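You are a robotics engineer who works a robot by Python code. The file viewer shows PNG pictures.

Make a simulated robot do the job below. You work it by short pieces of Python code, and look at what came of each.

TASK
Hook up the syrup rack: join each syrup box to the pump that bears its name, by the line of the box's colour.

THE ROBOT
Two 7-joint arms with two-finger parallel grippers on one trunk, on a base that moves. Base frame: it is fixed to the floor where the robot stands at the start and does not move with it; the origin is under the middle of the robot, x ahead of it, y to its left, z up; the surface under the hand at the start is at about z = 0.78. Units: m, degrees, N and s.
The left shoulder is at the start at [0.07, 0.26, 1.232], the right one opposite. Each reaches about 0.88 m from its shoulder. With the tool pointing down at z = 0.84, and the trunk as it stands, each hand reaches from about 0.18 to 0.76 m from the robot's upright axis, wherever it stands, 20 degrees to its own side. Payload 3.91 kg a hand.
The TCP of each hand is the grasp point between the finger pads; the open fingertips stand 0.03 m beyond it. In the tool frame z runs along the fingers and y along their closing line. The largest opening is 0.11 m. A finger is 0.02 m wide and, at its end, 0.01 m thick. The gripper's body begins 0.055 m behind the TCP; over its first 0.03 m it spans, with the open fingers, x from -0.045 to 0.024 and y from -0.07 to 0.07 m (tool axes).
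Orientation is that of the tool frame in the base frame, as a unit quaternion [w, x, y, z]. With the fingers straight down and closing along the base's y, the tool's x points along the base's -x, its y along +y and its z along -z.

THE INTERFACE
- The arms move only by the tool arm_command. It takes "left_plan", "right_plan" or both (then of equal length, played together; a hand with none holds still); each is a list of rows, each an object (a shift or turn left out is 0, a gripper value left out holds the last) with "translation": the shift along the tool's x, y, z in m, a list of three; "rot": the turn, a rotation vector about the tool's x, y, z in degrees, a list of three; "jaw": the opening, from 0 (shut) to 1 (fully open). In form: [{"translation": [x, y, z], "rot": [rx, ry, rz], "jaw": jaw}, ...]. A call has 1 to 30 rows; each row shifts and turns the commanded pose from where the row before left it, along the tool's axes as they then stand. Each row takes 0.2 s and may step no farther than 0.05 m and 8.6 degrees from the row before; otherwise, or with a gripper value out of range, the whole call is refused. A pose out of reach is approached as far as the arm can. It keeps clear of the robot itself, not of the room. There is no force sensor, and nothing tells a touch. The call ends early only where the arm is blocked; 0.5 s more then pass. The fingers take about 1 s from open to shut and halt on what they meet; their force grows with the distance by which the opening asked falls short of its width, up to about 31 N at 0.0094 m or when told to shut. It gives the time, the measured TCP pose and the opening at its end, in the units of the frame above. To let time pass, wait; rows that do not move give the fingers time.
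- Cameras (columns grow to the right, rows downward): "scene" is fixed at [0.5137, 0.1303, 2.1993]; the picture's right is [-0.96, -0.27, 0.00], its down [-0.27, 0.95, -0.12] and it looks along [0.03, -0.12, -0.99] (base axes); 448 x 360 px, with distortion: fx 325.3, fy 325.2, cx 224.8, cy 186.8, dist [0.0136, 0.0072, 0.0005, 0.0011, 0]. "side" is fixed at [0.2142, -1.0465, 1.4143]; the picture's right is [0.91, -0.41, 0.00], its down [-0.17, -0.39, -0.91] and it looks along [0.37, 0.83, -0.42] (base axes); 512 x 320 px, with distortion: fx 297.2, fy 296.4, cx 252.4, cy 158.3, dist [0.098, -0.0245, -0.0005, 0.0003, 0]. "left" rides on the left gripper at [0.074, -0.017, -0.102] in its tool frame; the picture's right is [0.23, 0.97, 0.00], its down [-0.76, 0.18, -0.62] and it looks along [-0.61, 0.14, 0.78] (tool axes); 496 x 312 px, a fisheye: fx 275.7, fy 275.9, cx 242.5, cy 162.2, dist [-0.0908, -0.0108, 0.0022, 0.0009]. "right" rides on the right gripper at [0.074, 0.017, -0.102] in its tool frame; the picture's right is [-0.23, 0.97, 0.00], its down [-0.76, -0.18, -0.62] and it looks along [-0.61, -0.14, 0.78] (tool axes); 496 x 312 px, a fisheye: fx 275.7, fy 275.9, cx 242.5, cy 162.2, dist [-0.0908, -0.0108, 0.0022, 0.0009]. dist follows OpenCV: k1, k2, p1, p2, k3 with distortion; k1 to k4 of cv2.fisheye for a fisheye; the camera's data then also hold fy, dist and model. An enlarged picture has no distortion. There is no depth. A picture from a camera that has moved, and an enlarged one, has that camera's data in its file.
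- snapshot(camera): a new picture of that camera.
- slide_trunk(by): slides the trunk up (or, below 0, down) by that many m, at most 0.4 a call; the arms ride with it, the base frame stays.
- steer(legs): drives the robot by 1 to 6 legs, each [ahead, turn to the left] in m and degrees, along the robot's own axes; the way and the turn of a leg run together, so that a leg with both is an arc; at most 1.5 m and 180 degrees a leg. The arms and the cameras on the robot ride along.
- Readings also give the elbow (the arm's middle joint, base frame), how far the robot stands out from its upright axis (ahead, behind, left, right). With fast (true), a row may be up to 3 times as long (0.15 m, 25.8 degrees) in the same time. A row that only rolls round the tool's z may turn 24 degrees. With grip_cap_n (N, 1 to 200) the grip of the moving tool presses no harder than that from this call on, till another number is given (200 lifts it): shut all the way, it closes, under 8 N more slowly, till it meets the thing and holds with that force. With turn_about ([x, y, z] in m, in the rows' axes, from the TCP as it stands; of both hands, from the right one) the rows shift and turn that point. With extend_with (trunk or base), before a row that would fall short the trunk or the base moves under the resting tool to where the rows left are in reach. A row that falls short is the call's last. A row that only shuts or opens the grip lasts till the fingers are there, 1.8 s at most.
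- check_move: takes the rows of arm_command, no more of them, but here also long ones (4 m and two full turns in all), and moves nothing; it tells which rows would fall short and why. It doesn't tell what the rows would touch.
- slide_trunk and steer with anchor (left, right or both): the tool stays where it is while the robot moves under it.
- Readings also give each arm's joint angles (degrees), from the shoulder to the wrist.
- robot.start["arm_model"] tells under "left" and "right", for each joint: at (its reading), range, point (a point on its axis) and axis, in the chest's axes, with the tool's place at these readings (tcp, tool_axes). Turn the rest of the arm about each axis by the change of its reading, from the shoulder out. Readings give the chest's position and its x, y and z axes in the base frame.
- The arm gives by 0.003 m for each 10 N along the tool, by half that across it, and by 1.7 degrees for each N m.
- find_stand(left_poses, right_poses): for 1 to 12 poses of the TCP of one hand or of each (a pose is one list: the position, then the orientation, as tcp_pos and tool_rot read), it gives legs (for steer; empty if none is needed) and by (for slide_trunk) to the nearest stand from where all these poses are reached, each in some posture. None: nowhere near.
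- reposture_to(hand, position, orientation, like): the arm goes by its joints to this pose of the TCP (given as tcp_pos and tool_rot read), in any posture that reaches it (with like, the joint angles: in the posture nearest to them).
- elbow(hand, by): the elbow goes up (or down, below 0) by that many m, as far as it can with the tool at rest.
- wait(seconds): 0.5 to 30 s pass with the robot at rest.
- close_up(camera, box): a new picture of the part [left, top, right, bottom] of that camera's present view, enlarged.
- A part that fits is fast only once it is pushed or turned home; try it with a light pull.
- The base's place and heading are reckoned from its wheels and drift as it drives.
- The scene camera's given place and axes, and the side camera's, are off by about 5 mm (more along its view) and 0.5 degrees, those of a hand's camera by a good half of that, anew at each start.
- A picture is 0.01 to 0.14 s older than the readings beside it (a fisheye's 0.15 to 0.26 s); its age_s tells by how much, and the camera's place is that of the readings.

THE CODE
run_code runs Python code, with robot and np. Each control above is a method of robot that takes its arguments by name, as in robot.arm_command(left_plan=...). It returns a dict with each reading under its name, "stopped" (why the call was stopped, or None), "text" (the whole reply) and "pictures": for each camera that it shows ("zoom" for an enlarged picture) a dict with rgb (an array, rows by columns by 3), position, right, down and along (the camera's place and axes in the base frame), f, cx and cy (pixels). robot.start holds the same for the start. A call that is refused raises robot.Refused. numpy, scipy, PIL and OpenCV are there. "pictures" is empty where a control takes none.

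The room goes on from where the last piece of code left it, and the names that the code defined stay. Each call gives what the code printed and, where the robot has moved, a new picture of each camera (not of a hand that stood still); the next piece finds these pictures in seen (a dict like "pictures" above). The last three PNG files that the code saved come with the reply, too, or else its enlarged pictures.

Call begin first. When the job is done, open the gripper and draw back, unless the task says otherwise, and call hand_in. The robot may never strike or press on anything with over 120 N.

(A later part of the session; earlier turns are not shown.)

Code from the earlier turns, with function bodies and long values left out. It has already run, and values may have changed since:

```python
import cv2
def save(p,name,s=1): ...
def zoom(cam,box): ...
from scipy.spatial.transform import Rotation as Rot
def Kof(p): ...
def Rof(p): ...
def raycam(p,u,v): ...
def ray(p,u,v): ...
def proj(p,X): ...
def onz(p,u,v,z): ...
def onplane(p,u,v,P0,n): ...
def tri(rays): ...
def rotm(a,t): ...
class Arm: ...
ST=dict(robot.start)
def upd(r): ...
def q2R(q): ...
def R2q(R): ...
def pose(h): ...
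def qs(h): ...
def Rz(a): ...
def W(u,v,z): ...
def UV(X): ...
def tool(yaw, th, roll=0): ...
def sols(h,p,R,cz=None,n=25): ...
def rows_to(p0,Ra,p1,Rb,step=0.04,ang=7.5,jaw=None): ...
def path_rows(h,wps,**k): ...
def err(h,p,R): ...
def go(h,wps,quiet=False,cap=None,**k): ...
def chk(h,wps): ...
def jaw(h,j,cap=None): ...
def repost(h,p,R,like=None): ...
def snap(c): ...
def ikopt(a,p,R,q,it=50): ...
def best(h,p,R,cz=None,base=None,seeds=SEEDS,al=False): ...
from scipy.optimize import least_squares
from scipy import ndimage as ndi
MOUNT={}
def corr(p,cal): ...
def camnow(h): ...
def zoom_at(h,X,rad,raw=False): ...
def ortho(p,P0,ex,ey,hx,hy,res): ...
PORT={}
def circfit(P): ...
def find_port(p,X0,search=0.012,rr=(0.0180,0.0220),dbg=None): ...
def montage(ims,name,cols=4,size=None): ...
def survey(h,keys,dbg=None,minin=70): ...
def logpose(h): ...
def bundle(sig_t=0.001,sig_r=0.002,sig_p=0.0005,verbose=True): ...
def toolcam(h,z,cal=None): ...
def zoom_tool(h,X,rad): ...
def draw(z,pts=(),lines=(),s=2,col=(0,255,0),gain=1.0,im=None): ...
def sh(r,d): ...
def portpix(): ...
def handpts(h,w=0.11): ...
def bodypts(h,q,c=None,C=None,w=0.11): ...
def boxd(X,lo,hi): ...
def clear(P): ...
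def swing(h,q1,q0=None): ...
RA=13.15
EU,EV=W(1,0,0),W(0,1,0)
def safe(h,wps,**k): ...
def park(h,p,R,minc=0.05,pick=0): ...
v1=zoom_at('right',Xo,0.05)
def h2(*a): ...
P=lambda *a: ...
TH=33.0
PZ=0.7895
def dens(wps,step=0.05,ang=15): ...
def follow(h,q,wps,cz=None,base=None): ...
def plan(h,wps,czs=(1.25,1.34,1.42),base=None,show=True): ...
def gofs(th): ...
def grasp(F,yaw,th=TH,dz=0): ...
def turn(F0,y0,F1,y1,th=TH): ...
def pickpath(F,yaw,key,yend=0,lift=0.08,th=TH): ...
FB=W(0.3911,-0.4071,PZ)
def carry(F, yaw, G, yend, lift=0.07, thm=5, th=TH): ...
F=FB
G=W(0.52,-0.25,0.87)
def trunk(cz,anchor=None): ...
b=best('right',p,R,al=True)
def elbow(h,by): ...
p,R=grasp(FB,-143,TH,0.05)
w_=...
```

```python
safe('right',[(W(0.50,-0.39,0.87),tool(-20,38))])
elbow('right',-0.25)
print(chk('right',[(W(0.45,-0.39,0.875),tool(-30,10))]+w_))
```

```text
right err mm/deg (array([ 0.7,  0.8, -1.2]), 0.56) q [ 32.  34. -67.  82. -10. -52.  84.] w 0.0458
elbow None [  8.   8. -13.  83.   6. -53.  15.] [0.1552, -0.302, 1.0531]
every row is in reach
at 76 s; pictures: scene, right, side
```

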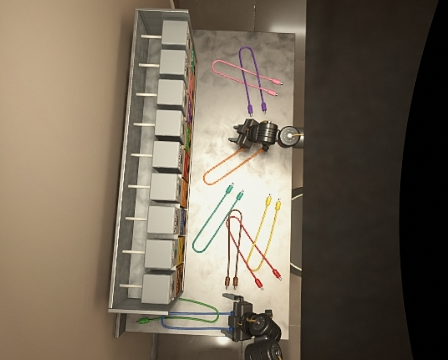

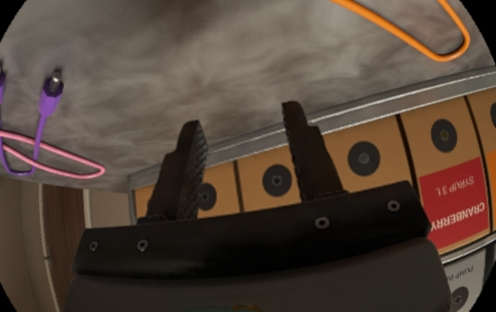

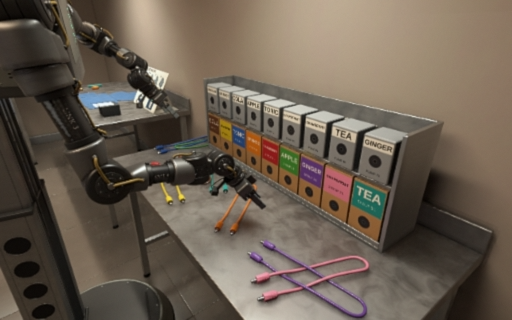

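```python
DF=0.0195;LP=0.030;LB=0.037;SR=0.65;PINR=0.00435;PINL=0.0153
def plugV():
    a=np.radians(22.5+45*np.arange(8));Rc=DF/2/np.cos(np.pi/8)
    return np.array([[x_,s*Rc*np.cos(t),s*Rc*np.sin(t)] for x_,s in((0,1),(-LP,1),(-LB,SR)) for t in a])
def plugR(yaw,pitch=0,roll=0):return Rz(yaw)@rotm([0,1,0],-np.radians(pitch))@rotm([1,0,0],np.radians(roll))
def plug_lines(F,R,cam):
    V=plugV()@R.T+F;c=np.array(cam['position']);faces=[list(range(8)),list(range(16,24))]+[[o+k,o+(k+1)%8,o+8+(k+1)%8,o+8+k] for o in(0,8) for k in range(8)]
    Ls=[];ctr=V.mean(0)
    for f in faces:
        n=np.cross(V[f[1]]-V[f[0]],V[f[2]]-V[f[1]]);n*=np.sign(n@(V[f[0]]-ctr))
        if n@(c-V[f[0]])>0:Ls.append(V[f+[f[0]]])
    return Ls
def pin_lines(F,R):
    a=np.linspace(0,2*np.pi,25);return [np.c_[np.full(25,PINL-0.001),PINR*np.cos(a),PINR*np.sin(a)]@R.T+F]
def chroma(im):
    im=im.astype(np.float32)+6;return im/im.sum(-1,keepdims=True)
def fit_plug(cams,F0,R0_,sig,ref=None,mask=None,wins=(40,25,14,8,5,4,4),dims=False):
    # sig: prior sigmas (3 m, 3 deg) in plug axes. cams: list of enlarged pictures
    global DF,LP,LB
    sig=np.r_[sig[:3],np.radians(sig[3:])];x=np.zeros(6);V0=plugV()
    def pos(x):return F0+R0_@x[:3],R0_@Rot.from_rotvec(x[3:]).as_matrix()
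    pre=[]
    for c in cams:
        im=cv2.GaussianBlur(np.ascontiguousarray(c['rgb']).astype(np.float32),(0,0),0.8);ch=chroma(im)
        if ref is None:
            m=np.zeros(im.shape[:2],np.uint8);cv2.fillConvexPoly(m,cv2.convexHull(np.round(proj(c,V0@R0_.T+F0)).astype(np.int32)),1)
            cs=ch[m>0];sat=np.linalg.norm(cs-1/3,axis=1);rf=np.median(cs[sat>np.percentile(sat,50)],axis=0)
        else:rf=np.array(ref)
        d=rf-1/3;n=np.linalg.norm(d);al=(ch-1/3)@d/n**2;pe=np.linalg.norm(ch-1/3-al[...,None]*d,axis=-1)/n
        mem=np.clip((al-0.3)/0.45,0,1)*np.clip(1.6-pe/0.25,0,1)*np.clip((im.sum(-1)-25)/30,0,1)
        pre.append((im,cv2.GaussianBlur(mem.astype(np.float32),(0,0),1.0),mask(c) if mask else None))
    for wn in wins:
        F,R=pos(x);data=[]
        for c,(im,mem,mk) in zip(cams,pre):
            uv=proj(c,V0@R.T+F);hull=cv2.convexHull(uv.astype(np.float32),returnPoints=False)[:,0];cen=uv.mean(0);sc=np.linalg.norm(uv-cen,axis=1).max()/130;wv=max(3,wn*sc)
            P3=[];N=[];Q=[];ts=np.arange(-wv-4,wv+4.01,0.5)
            for i,j in zip(hull,np.roll(hull,-1)):
                e=uv[j]-uv[i];Ln=np.linalg.norm(e);k=int(Ln/(4*min(1,sc)))
                if k<1:continue
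                n=np.array([e[1],-e[0]])/Ln;n*=np.sign(n@(uv[i]-cen))
                for t in(np.arange(k)+0.5)/k:
                    X=V0[i]+(V0[j]-V0[i])*t;q=proj(c,R@X+F)[0]
                    if not(5<q[0]<im.shape[1]-5 and 5<q[1]<im.shape[0]-5):continue
                    if mk is not None and mk[int(q[1]),int(q[0])]:continue
                    co=[q[1]+ts*n[1],q[0]+ts*n[0]];pm=ndi.map_coordinates(mem,co,order=1,mode='nearest')
                    g=pm[:-16]-pm[16:];g=g*(1-0.3*np.abs(ts[8:-8])/wv);a=g.argmax()
                    if g[a]<0.35:continue
                    pr=np.sqrt(sum(ndi.gaussian_filter1d(ndi.map_coordinates(im[...,b],co,order=1,mode='nearest'),2,order=1)**2 for b in range(3)))
                    gm=-ndi.gaussian_filter1d(pm,2,order=1);a2=a+2+gm[a+2:a+15].argmax();lo=max(1,a2-4);hi=min(len(ts)-1,a2+5);a3=lo+pr[lo:hi].argmax()
                    den=pr[a3-1]-2*pr[a3]+pr[a3+1];off=np.clip(0.5*(pr[a3-1]-pr[a3+1])/den,-1,1) if den<0 else 0
                    P3.append(X);N.append(n);Q.append(q+n*(ts[a3]+0.5*off))
            data.append((c,np.array(P3).reshape(-1,3),np.array(N).reshape(-1,2),np.array(Q).reshape(-1,2)))
        s_=max(0.7,wn/6)
        def rs(x):
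            F,R=pos(x);return np.concatenate([((proj(c,P3@R.T+F)-Q)*N).sum(1) if len(P3) else np.zeros(0) for c,P3,N,Q in data])
        for it in range(4):
            r0=rs(x);w=1/(1+(r0/s_)**2)
            J=np.array([(rs(x+np.eye(6)[k]*1e-5)-r0)/1e-5 for k in range(6)]).T.reshape(-1,6);ww=w/(s_**2*8)
            Hs=J.T@(J*ww[:,None])+np.diag(1/sig**2);x=x-np.linalg.solve(Hs,J.T@(ww*r0)+x/sig**2)
    r0=rs(x);F,R=pos(x);inl=np.abs(r0)<1.5
    return dict(F=F,R=R,x=np.r_[x[:3]*1000,np.degrees(x[3:])].round(2),n=int(inl.sum()),N=len(r0),rms=round(float(np.sqrt(np.mean(r0[inl]**2))),2) if inl.any() else 9,Q=[d[3] for d in data],ref=rf,cov=np.linalg.inv(Hs))
def show_fit(c,f,i=0,s=2,gain=1.3):
    im=draw(c,lines=plug_lines(f['F'],f['R'],c),s=s,gain=gain);im=draw(c,lines=pin_lines(f['F'],f['R']),im=im,s=s,col=(0,255,255))
    for q in f['Q'][i]:cv2.circle(im,(int(round((q[0]+.5)*s-.5)),int(round((q[1]+.5)*s-.5))),1,(255,0,255),-1)
    return im
p,R=grasp(FB,-143,TH,0.05)
w_=[(W(0.45,-0.39,0.875),tool(-30,10)),(W(0.42,-0.39,0.875),tool(-80,0)),(W(0.42,-0.39,0.87),tool(-143,5)),(p,R)]
safe('right',w_)
z=zoom_at('right',FB-0.012*plugR(RA-143)[:,0],0.035)
f=fit_plug([z],FB,plugR(RA-143),[0.01,0.01,0.002,2,1,8]);print(f['x'],f['n'],f['N'],f['rms'],UV(f['F']))
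f1=fit_plug([v1],FB,plugR(RA-143),[0.01,0.01,0.002,2,1,8]);print(f1['x'],f1['n'],f1['N'],f1['rms'],UV(f1['F']))
montage([show_fit(z,f),show_fit(v1,f1)],'a.png')
```

```text
right err mm/deg (array([-0.1, -0.5,  1. ]), 0.24) q [  32.    5.  -44.   47.   50. -109.  107.] w 0.0458
[ 3.05 -1.34  0.93 -0.33 -0.02  0.26] 111 122 0.46 [ 0.3879 -0.4079  0.7904]
[-0.4  -0.37 -0.86 -0.38 -0.23 -0.04] 120 131 0.25 [ 0.3912 -0.4066  0.7886]
at 81 s; pictures: scene, right, side, a.png
```

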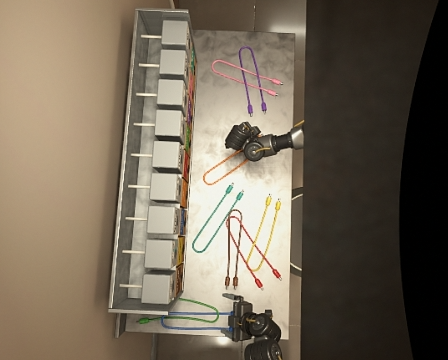

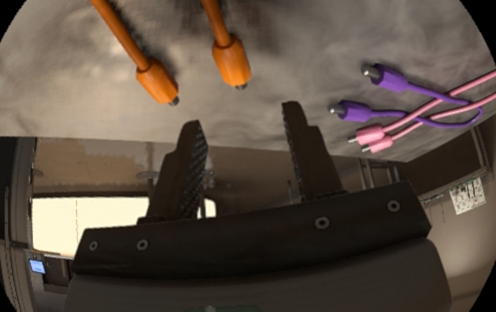

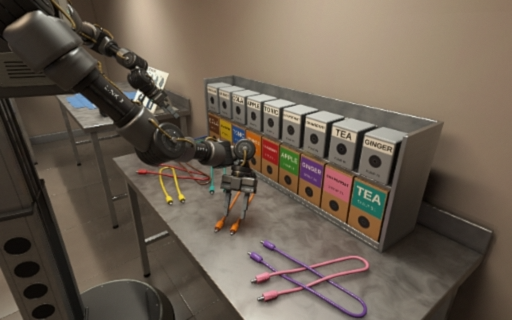

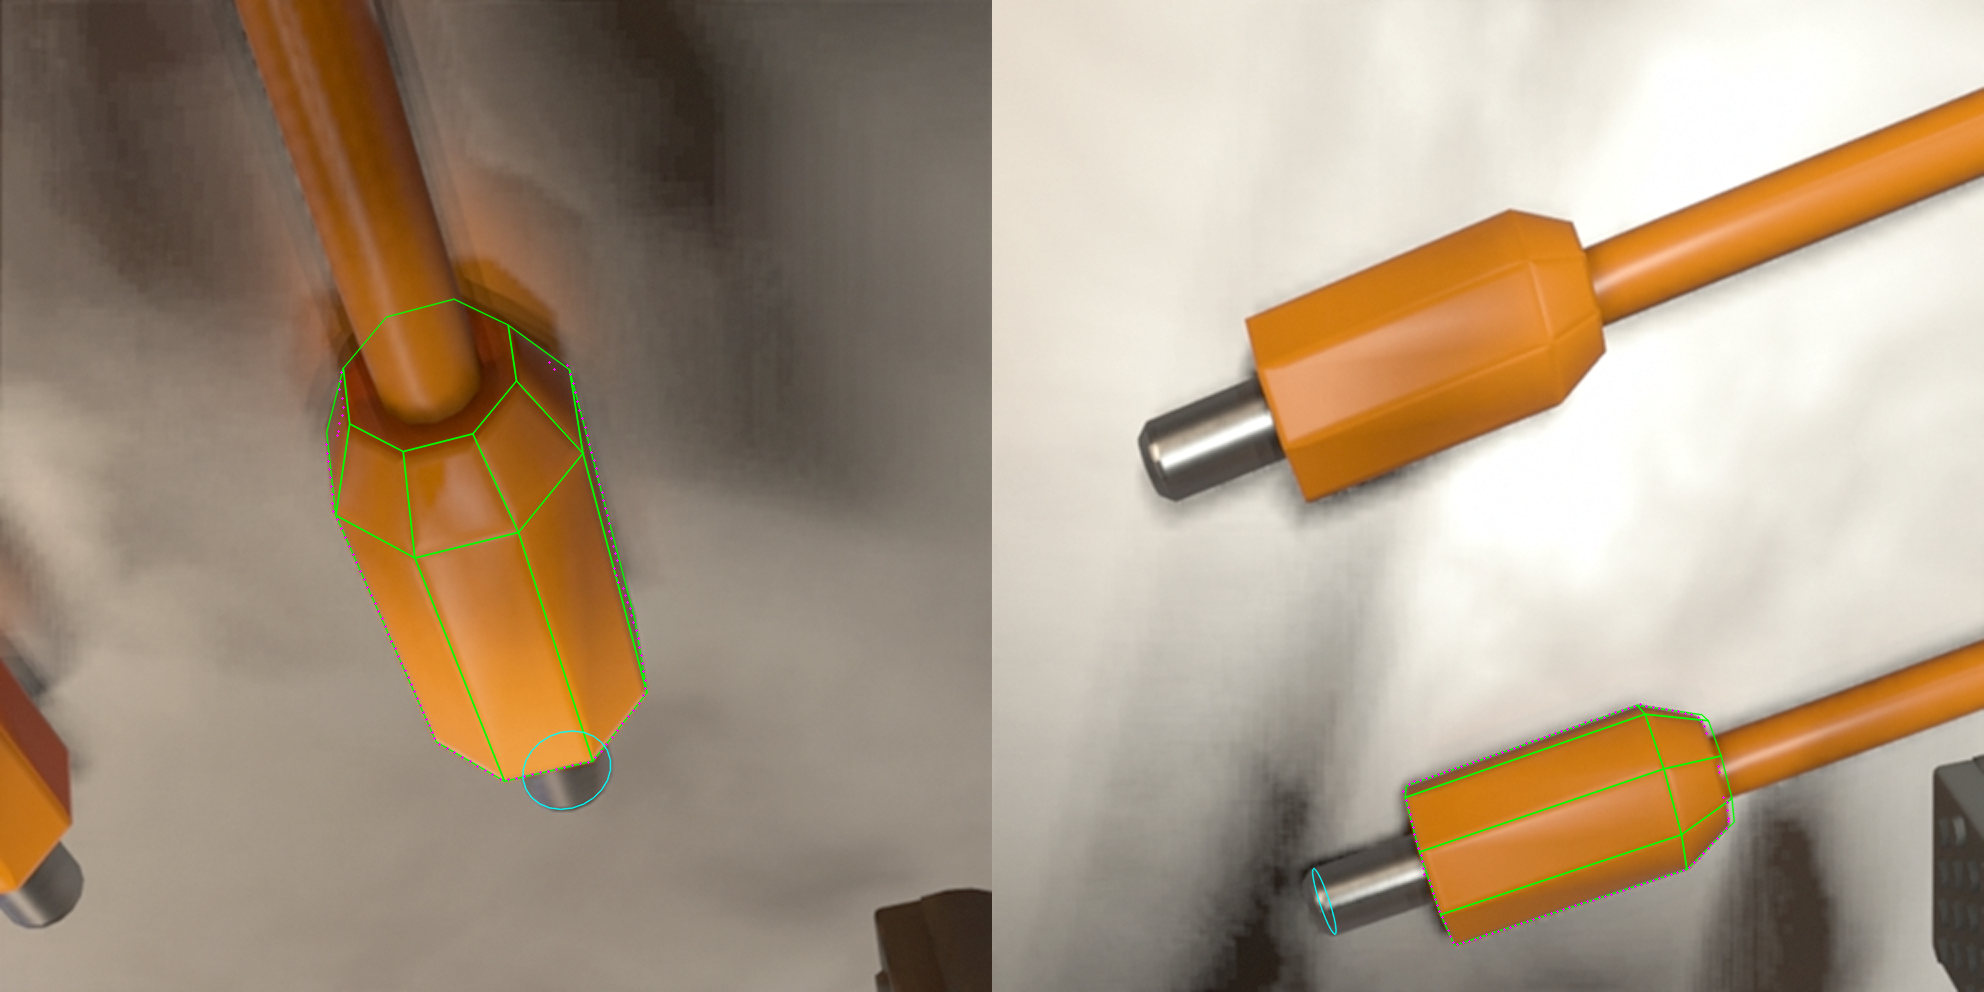

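```python
def yaw_of(R):return np.degrees(np.arctan2(R[1,0],R[0,0]))-RA
def refit(h,F,yaw,sig=(0.008,0.008,0.0015,2,1,6),ref=None):
    R=plugR(RA+yaw);z=zoom_at(h,F-0.014*R[:,0],0.033)
    f=fit_plug([z],np.array([F[0],F[1],PZ]),R,list(sig),ref=ref);yw=yaw+(yaw_of(f['R'])-yaw+180)%360-180
    print('fit',f['x'],f['n'],f['N'],f['rms'],UV(f['F']),round(yw,1));return f['F'],yw,show_fit(z,f,s=1),f
F,yw=f['F'],yaw_of(f['R'])
go('right',[grasp(F,yw,TH,0.015)],step=0.02)
F,yw,im1,f=refit('right',F,yw)
go('right',[grasp(F,yw,TH,0.0)],step=0.008)
F,yw,im2,f=refit('right',F,yw)
p,R=pose('right');print('plug in tool',R.T@(F-p),'wanted',grasp(F,yw)[1].T@(F-grasp(F,yw)[0]))
montage([im1,im2],'a.png')
```

```text
right err mm/deg (array([ 2.7,  0.6, -0.2]), 0.17) q [ 33.   0. -35.  36.  44. -97. 109.] w 0.0458
fit [-2.1   0.74 -1.06 -0.23 -0.21 -0.02] 115 130 0.41 [ 0.39   -0.4072  0.7884] -142.8
right err mm/deg (array([-0.4,  0.1,  0.2]), 0.24) q [ 34.  -2. -30.  29.  39. -91. 113.] w 0.0459
fit [ 0.51 -0.83 -1.71 -0.49 -0.26 -0.08] 110 121 0.56 [ 0.3891 -0.4068  0.7878] -142.8
plug in tool [-0.0119 -0.0004  0.0345] wanted [-0.0123 -0.      0.0336]
at 83 s; pictures: scene, right, side, a.png
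```

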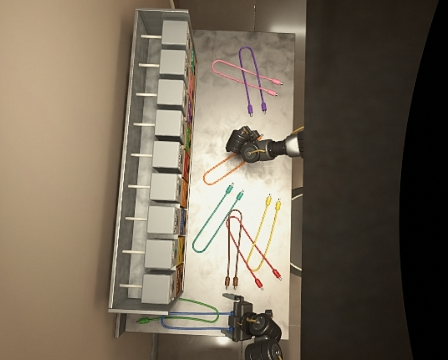

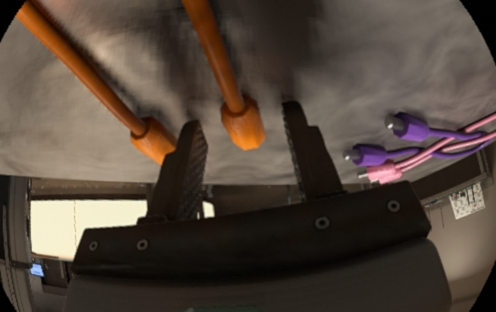

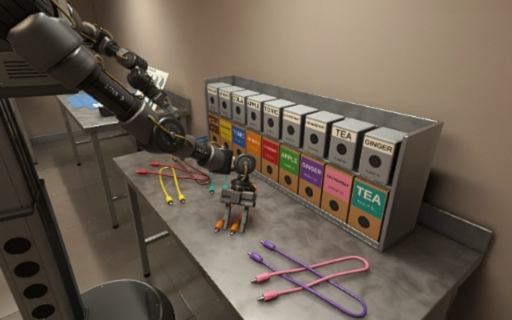

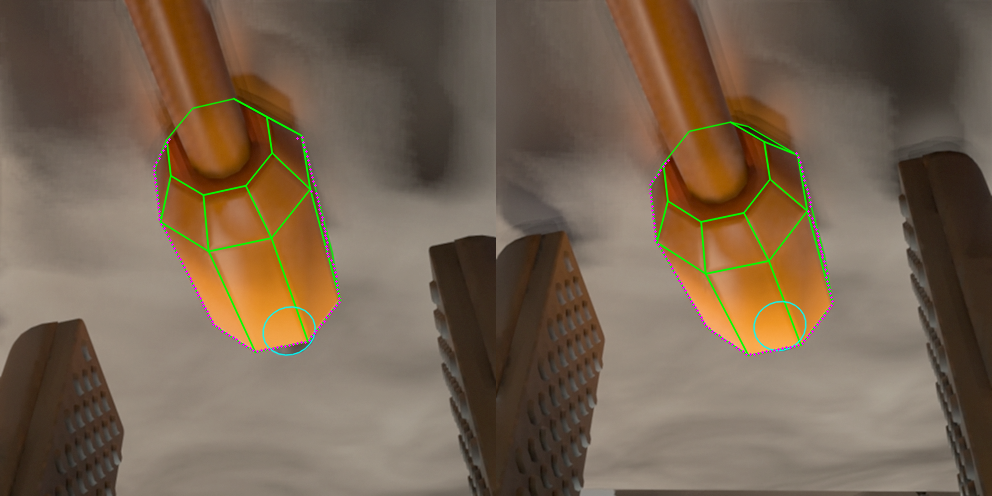

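```python
print(jaw('right',0.0))
def inhand(h,F0=None,R0_=None,sig=(0.003,0.0007,0.003,1.5,5,1.0),ref=None,wins=(25,14,8,5,4,4)):
    if F0 is None:
        p,R=grasp([0,0,0],0);F0=R.T@(-p);R0_=R.T@plugR(RA)
    z=zoom_tool(h,F0-0.014*R0_[:,0],0.024)
    f=fit_plug([z],F0,R0_,list(sig),ref=ref,wins=wins);f['z']=z
    print('inhand',f['x'],f['n'],f['N'],f['rms'],'F',f['F'],'tilt',round(np.degrees(np.arcsin(f['R'][2,0])),1),'sd',(np.sqrt(np.diag(f['cov']))*[1e3,1e3,1e3,57,57,57]).round(2));return f
g0=inhand('right')
w_=carry(F,yw,W(0.52,-0.25,0.87),0)
go('right',w_[:2],step=0.02)
g1=inhand('right')
montage([show_fit(g['z'],g,s=1.5) for g in(g0,g1)],'a.png')
save(zoom('side',[170,140,320,260]),'b.png',2)
```

```text
0.0182
inhand [ 0.6  -0.75  0.53  0.31  0.69 -0.74] 73 104 0.61 F [-0.0131 -0.0007  0.0335] tilt 33.7 sd [0.76 0.11 0.26 0.73 0.47 0.25]
right err mm/deg (array([-1.5, -0.6, -2.3]), 0.53) q [  18.    7.  -22.   77.   58. -102.   90.] w 0.0182
inhand [ 1.61 -0.78  0.17  0.44 -0.38  0.64] 86 132 0.49 F [-0.0138 -0.0008  0.0343] tilt 32.6 sd [0.59 0.09 0.2  0.66 0.41 0.18]
at 85 s; pictures: scene, right, side, a.png, b.png
```

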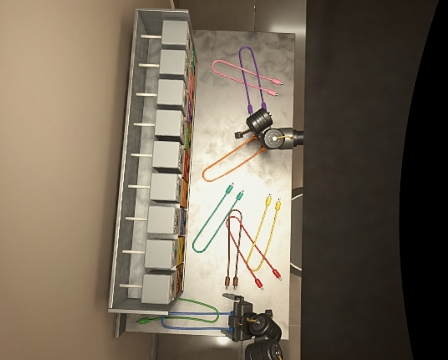

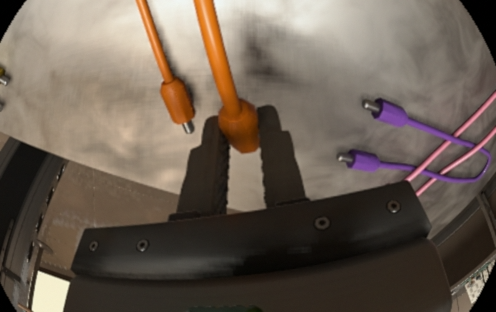

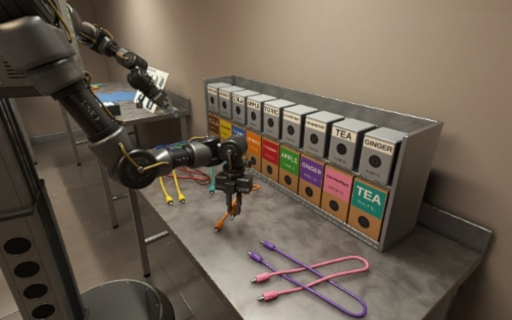

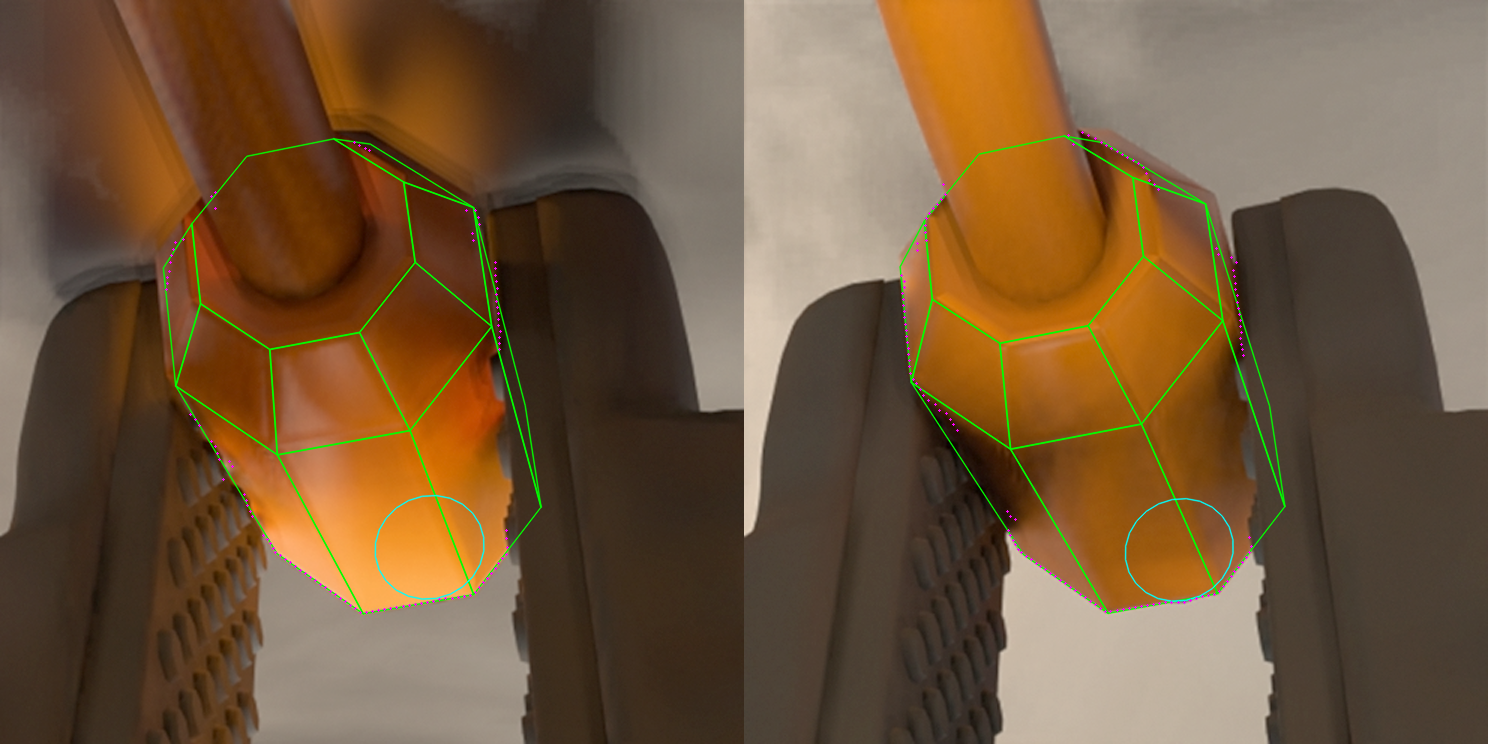

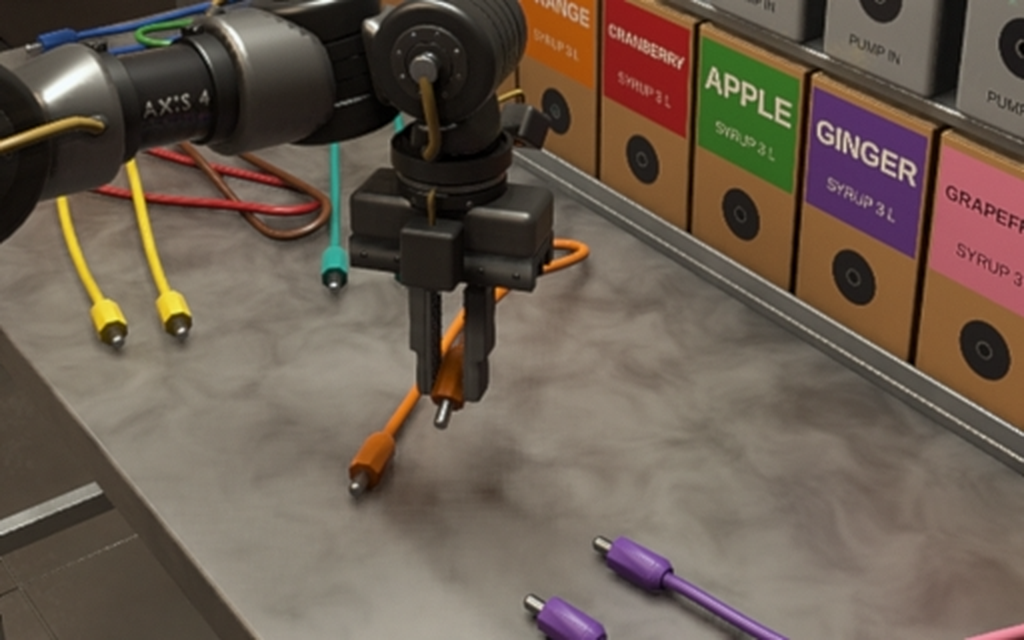

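```python
p,R=pose('right')
print(UV(p))
safe('right',[(p+[0,0,0.01],tool(-110,5)),(W(0.46,-0.38,0.89),tool(-75,8))],step=0.02,ang=6)
save(zoom('side',[140,110,340,280]),'b.png',2);save(zoom('scene',[170,70,310,230]),'a.png',2)
```

```text
[ 0.4104 -0.3901  0.8769]
right err mm/deg (array([-0.7, -1. ,  1.5]), 0.33) q [ 19.   5. -17.  79.  29. -95.  48.] w 0.0182
at 88 s; pictures: scene, right, side, b.png, a.png
```

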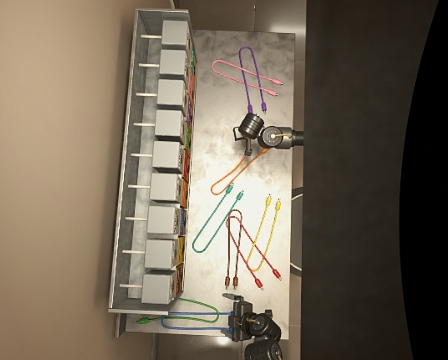

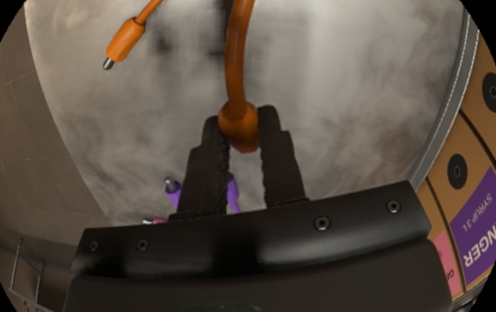

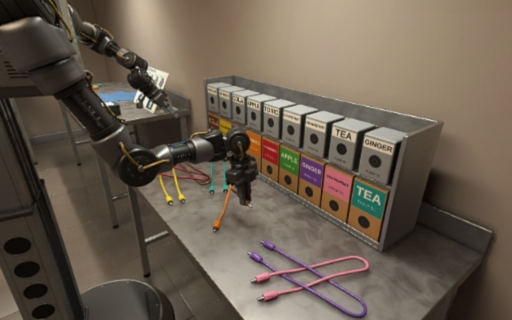

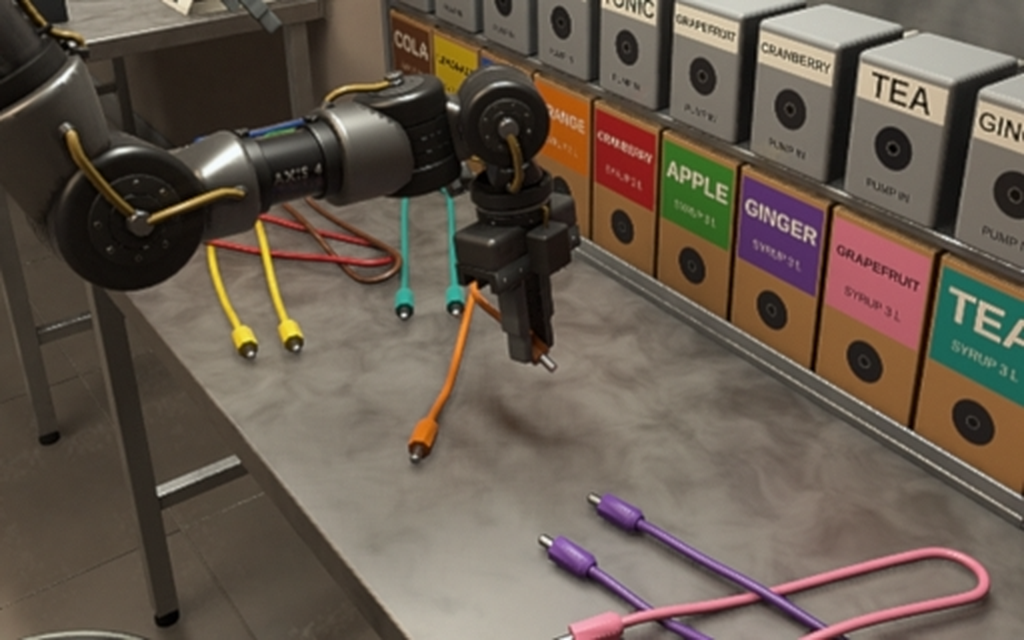

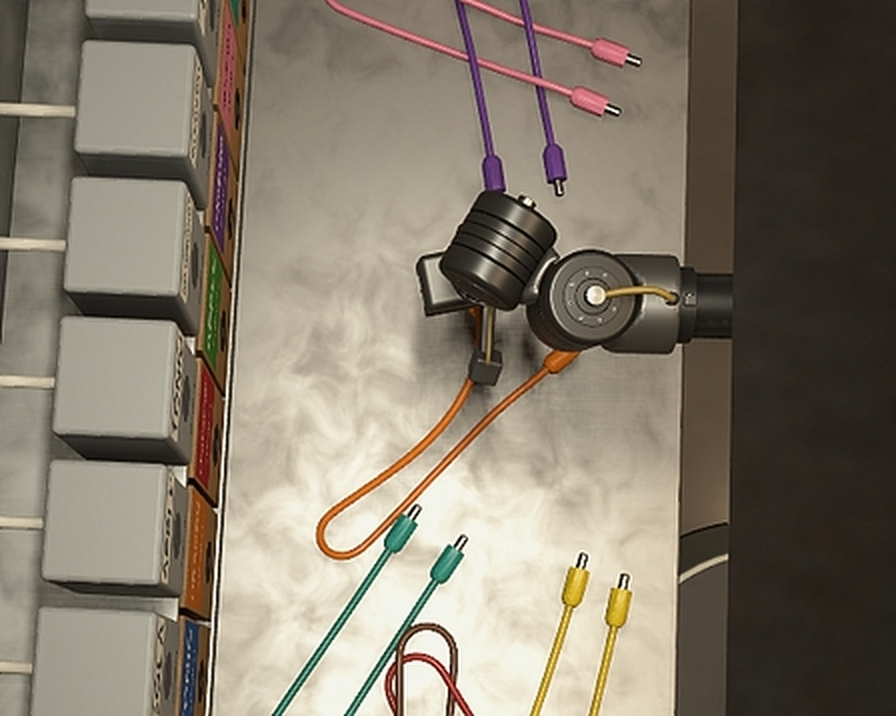

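```python
w_=[(W(0.50,-0.48,0.92),tool(-70,25)),(W(0.56,-0.50,1.0),tool(-40,40)),(W(0.60,-0.42,1.08),tool(0,40))]
safe('right',w_,step=0.02,ang=6)
upd(robot.wait(seconds=1))
save(zoom('side',[120,90,360,300]),'b.png',2);save(zoom('scene',[170,50,310,210]),'a.png',2)
```

```text
right err mm/deg (array([-0.7,  0.1, -0.5]), 0.35) q [ 31.  -4.  22.  88. -41. -80.   9.] w 0.0182
at 93 s; pictures: scene, right, side, b.png, a.png
```

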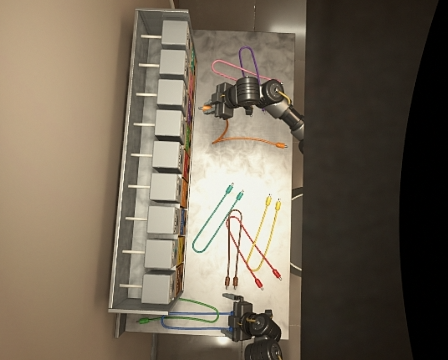

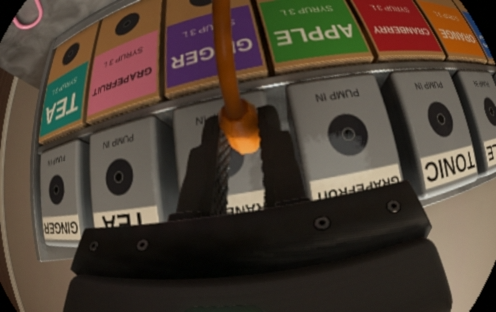

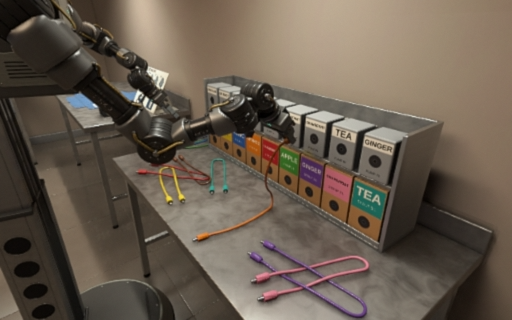

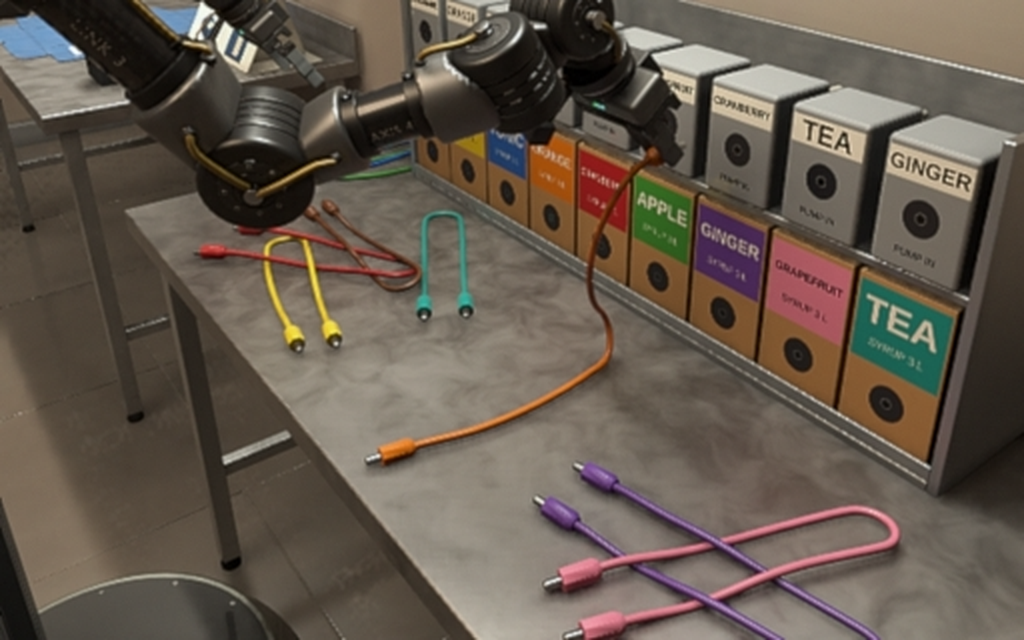

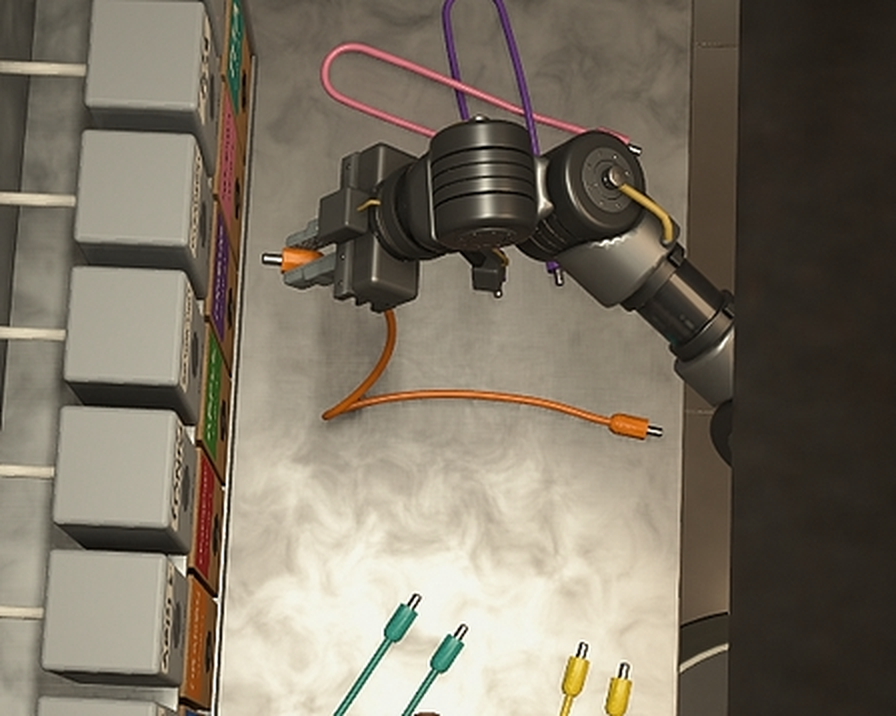

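```python
w_=[(W(0.61,-0.30,1.0),tool(0,36))]
safe('right',w_,step=0.02)
trunk(1.33,anchor='right')
pp_,RR=grasp(PORT['b',3]-0.055*EU,0)
safe('right',[(W(0.61,-0.16,0.93),RR),(pp_,RR)],step=0.02)
save(zoom('side',[120,90,360,300]),'b.png',2)
z=zoom_tool('right',g1['F']-0.014*g1['R'][:,0],0.024);save(z,'a.png',2)
```

```text
right err mm/deg (array([-0.6, -0.1,  0.2]), 0.21) q [ 25.   0. -10.  83. -18. -70.  17.] w 0.0182
trunk None [0.0009, 0.0005, 1.3299] [-0.84, 0.1]
right err mm/deg (array([ 0.5, -0.2, -0. ]), 0.38) q [ 31.  -5. -42.  70.  -3. -68.  33.] w 0.0182
at 100 s; pictures: scene, right, left, side, b.png, a.png
```

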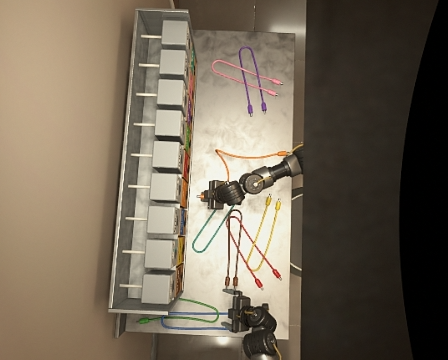

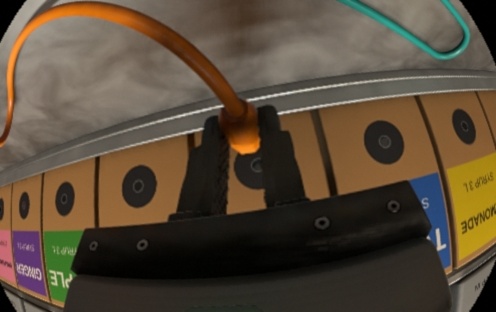

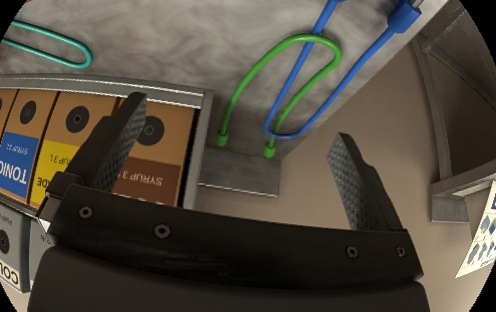

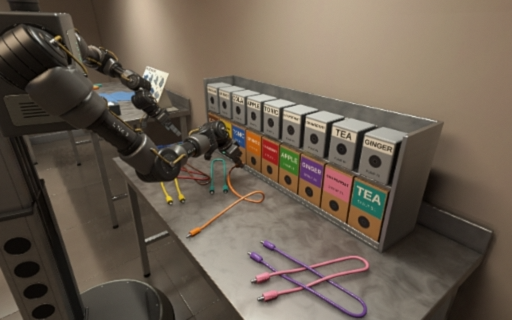

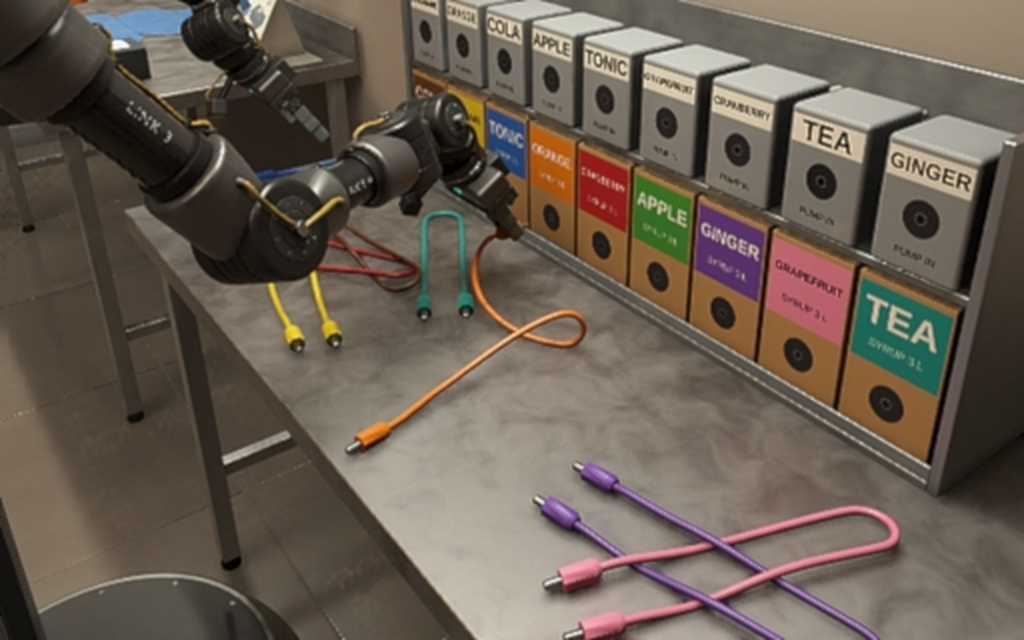

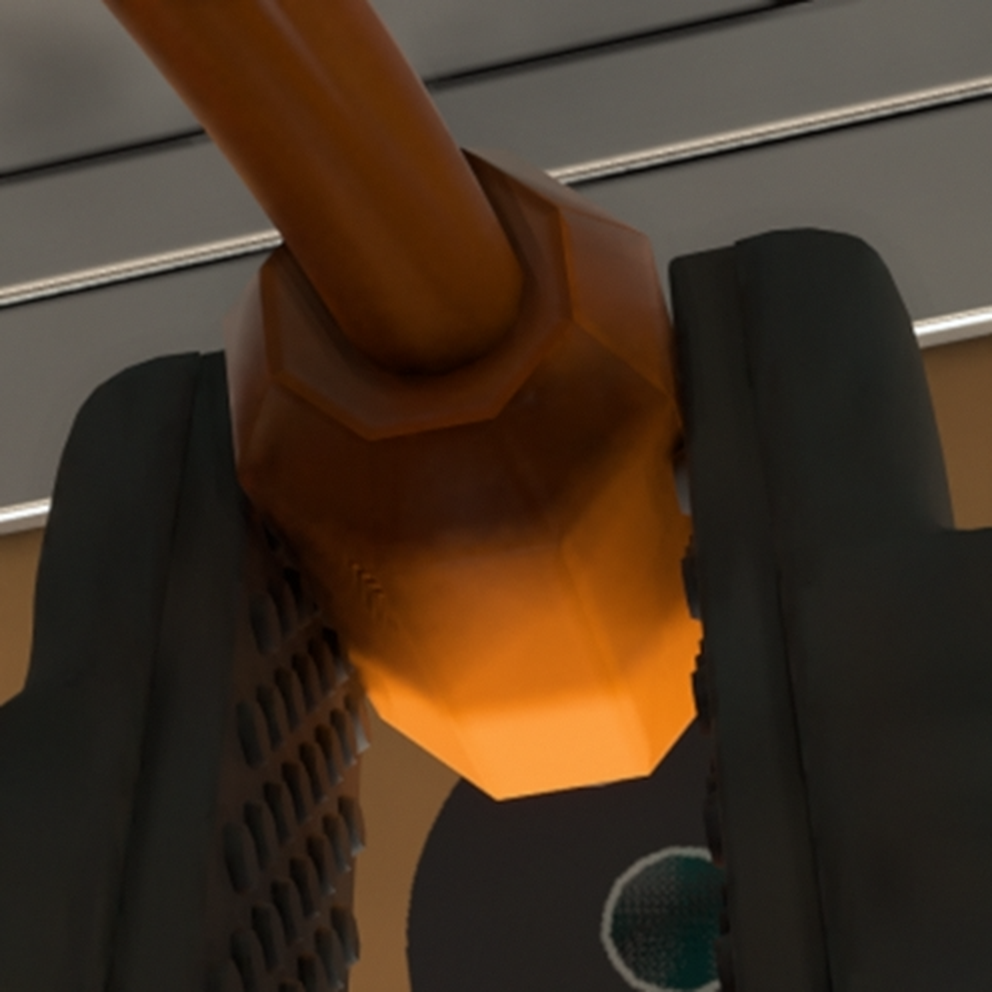

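```python
def occl(h,X,w=0.0185):
    c=MOUNT[h][0];sg=1 if h=='right' else -1
    for y in(w/2-0.0012,w/2+0.002,w/2+0.005):
        t=(sg*y-c[1])/(X[1]-c[1])
        if 0<t<1.03:
            P=c+t*(X-c)
            if abs(P[0])<0.0115 and P[2]<0.0295:return True
    return False
def refine(h,c,F0,R0_,sig,start=None,wins=(10,6,4,3),hand=True):
    sig=np.r_[sig[:3],np.radians(sig[3:])];V0=plugV()
    x=np.zeros(6) if start is None else np.r_[R0_.T@(start['F']-F0),Rot.from_matrix(R0_.T@start['R']).as_rotvec()]
    def pos(x):return F0+R0_@x[:3],R0_@Rot.from_rotvec(x[3:]).as_matrix()
    im=cv2.GaussianBlur(np.ascontiguousarray(c['rgb']).astype(np.float32),(0,0),0.7);ch=chroma(im)-1/3
    F,R=pos(x);m=np.zeros(im.shape[:2],np.uint8);cv2.fillConvexPoly(m,cv2.convexHull(np.round(proj(c,V0@R.T+F)).astype(np.int32)),1)
    rf=np.median(ch[m>0],axis=0);al=ch@rf/(rf@rf);pe=np.linalg.norm(ch-al[...,None]*rf,axis=-1)/np.linalg.norm(rf)
    mem=np.clip(al,-0.2,1)-np.clip(pe-0.3,0,1)
    for wv in wins:
        F,R=pos(x);uv=proj(c,V0@R.T+F);hull=cv2.convexHull(uv.astype(np.float32),returnPoints=False)[:,0];cen=uv.mean(0)
        P3=[];N=[];Q=[];ts=np.arange(-wv-3,wv+3.01,0.5)
        for i,j in zip(hull,np.roll(hull,-1)):
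            e=uv[j]-uv[i];Ln=np.linalg.norm(e);k=int(Ln/3)
            if k<2:continue
            n=np.array([e[1],-e[0]])/Ln;n*=np.sign(n@(uv[i]-cen))
            for t in((np.arange(k)+0.5)/k)[1:-1]:
                X=V0[i]+(V0[j]-V0[i])*t;q=proj(c,R@X+F)[0]
                if not(5<q[0]<im.shape[1]-5 and 5<q[1]<im.shape[0]-5):continue
                if hand and occl(h,R@X+F):continue
                co=[q[1]+ts*n[1],q[0]+ts*n[0]];pm=ndi.map_coordinates(mem,co,order=1,mode='nearest')
                I=np.array([ndi.map_coordinates(im[...,b],co,order=1,mode='nearest') for b in range(3)])
                pr=np.linalg.norm(ndi.gaussian_filter1d(I,1.6,axis=1,order=1),axis=0);nb=ndi.uniform_filter1d(I.mean(0),9)+15
                dm=pm[:-12]-pm[12:];sc=(pr/nb)[6:-6]*np.clip(dm/0.2,0,1)*(pm[:-12]>0.2)*(pm[12:]<0.65)
                a=sc.argmax()
                if sc[a]<0.025 or a==0 or a==len(sc)-1:continue
                a3=a+6-2+pr[a+4:a+9].argmax();den=pr[a3-1]-2*pr[a3]+pr[a3+1];off=np.clip(0.5*(pr[a3-1]-pr[a3+1])/den,-1,1) if den<0 else 0
                P3.append(X);N.append(n);Q.append(q+n*(ts[a3]+0.5*off))
        P3,N,Q=np.array(P3).reshape(-1,3),np.array(N).reshape(-1,2),np.array(Q).reshape(-1,2);s_=max(0.7,wv/4)
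        if len(P3)<5:return dict(F=F,R=R,x=x,n=0,N=0,rms=9,Q=[Q],cov=np.eye(6),z=c)
        def rs(x):
            F,R=pos(x);return ((proj(c,P3@R.T+F)-Q)*N).sum(1)
        for it in range(5):
            r0=rs(x);ww=1/(1+(r0/s_)**2)/(s_**2*8);J=np.array([(rs(x+np.eye(6)[k]*1e-5)-r0)/1e-5 for k in range(6)]).T
            Hs=J.T@(J*ww[:,None])+np.diag(1/sig**2);x=x-np.linalg.solve(Hs,J.T@(ww*r0)+x/sig**2)
    r0=rs(x);F,R=pos(x);inl=np.abs(r0)<1.5
    return dict(F=F,R=R,x=np.r_[x[:3]*1000,np.degrees(x[3:])].round(2),n=int(inl.sum()),N=len(r0),rms=round(float(np.sqrt(np.mean(r0[inl]**2))),2),Q=[Q],cov=np.linalg.inv(Hs),z=c)
p_,R_=grasp([0,0,0],0);FN=R_.T@(-p_);RN=R_.T@plugR(RA)
def pr_fit(f,tag=''):
    tip=f['F']+PINL*f['R'][:,0]
    print(tag,f['x'],f['n'],f['N'],f['rms'],'tip(mm)',(RN.T@tip*1000).round(1),'tilt',round(np.degrees(np.arcsin(f['R'][2,0])),1),'sd',(np.sqrt(np.diag(f['cov']))*[1e3,1e3,1e3,57,57,57]).round(2))
ims=[]
for zz in(g0['z'],g1['z'],z):
    f=refine('right',zz,FN,RN,[0.004,0.001,0.004,2,6,1.5],start=g1,wins=(16,12,8,5,3,3));pr_fit(f);ims.append(show_fit(zz,f,s=1.3))
montage(ims,'a.png');GH=f
def locate(h,key,dbg=None,span=2,verbose=True):
    # port position and rack normal in the tool frame, from the ports in view
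    p,R=pose(h);obs=[]
    for k in[(key[0],i) for i in range(max(0,key[1]-span),min(9,key[1]+span+1))]:
        c=camnow(h);uv=proj(c,PORT[k])[0]
        if uv[1]>215 or uv[0]<25 or uv[0]>471 or uv[1]<15:continue
        z=zoom_at(h,PORT[k],0.036,raw=True)
        if z is None:continue
        t=toolcam(h,z);zc=dict(t);zc['position']=p+R@t['position'];zc['right'],zc['down'],zc['along']=(R@Rof(t)).T
        r0=0.0199 if k[0]=='b' else 0.0185
        f=find_port(zc,PORT[k],search=0.010,rr=(r0*0.93,r0*1.07),dbg=dbg)
        if f is None or f[2]<45:continue
        X=zc['position']+(f[0]-zc['position'])*r0/f[1];d=(f[0]-zc['position']);obs.append((k,X,d/np.linalg.norm(d),f[2],zc['position']))
    if not obs:return None
    def res(x):
        Rr=Rot.from_rotvec(x[3:]).as_matrix();r=[]
        for k,X,d,n,c in obs:
            e=PORT[key]+x[:3]+Rr@(PORT[k]-PORT[key])-X;al=e@d;w=(n/120)**2/(1+0.5*abs(k[1]-key[1]))
            r+=list((e-al*d)/0.00015*w)+[al/0.0006*w*w]
        return np.r_[r,x[:3]/0.006,x[3:]/np.array([0.005,0.005,0.01])]
    s=least_squares(res,np.zeros(6),loss='soft_l1',x_scale=0.001);x=s.x
    if verbose:print('  locate',[(o[0][1],o[3],(UV(o[1]-PORT[o[0]])*1000).round(1).tolist()) for o in obs],'->',(UV(x[:3])*1000).round(1),np.degrees(x[3:]).round(2))
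    return R.T@(PORT[key]+x[:3]-p),R.T@Rot.from_rotvec(x[3:]).as_matrix()@Rz(RA)
dbg=[];Pt,Rt=locate('right',('b',3),dbg);montage(dbg,'b.png',cols=5,size=260)
def offs(g,Pt,Rt):
    tip=g['F']+PINL*g['R'][:,0];a=Rt.T@g['R'][:,0]
    return Rt.T@(tip-Pt),np.degrees([np.arctan2(a[1],a[0]),np.arcsin(a[2])])
print(offs(GH,Pt,Rt))
```

```text
[ 0.38 -0.76  0.6   0.44  0.51 -1.  ] 92 105 0.58 tip(mm) [ 44.3  -1.  -21. ] tilt 33.5 sd [0.61 0.1  0.22 0.8  0.37 0.21]
 [ 0.42 -0.65  0.61  0.65 -0.59  0.35] 105 134 0.57 tip(mm) [ 44.4  -0.6 -20.7] tilt 32.4 sd [0.63 0.1  0.22 0.66 0.47 0.22]
 [ 1.27 -0.87  0.21  0.83 -1.19  0.18] 108 132 0.55 tip(mm) [ 45.2  -0.8 -20.9] tilt 31.8 sd [0.56 0.1  0.19 0.69 0.44 0.23]
  locate [(1, 120, [-0.5, -1.2, 1.3]), (2, 120, [-0.5, -1.0, 1.2]), (3, 46, [-1.9, -0.4, 1.5]), (4, 120, [0.0, -0.6, 0.8]), (5, 120, [0.7, -1.0, 0.3])] -> [ 0.2 -0.8  0.8] [0.09 0.02 0.08]
(array([-0.0382,  0.    , -0.0005]), array([0.1932, 0.975 ]))
at 100 s; pictures: a.png, b.png
```

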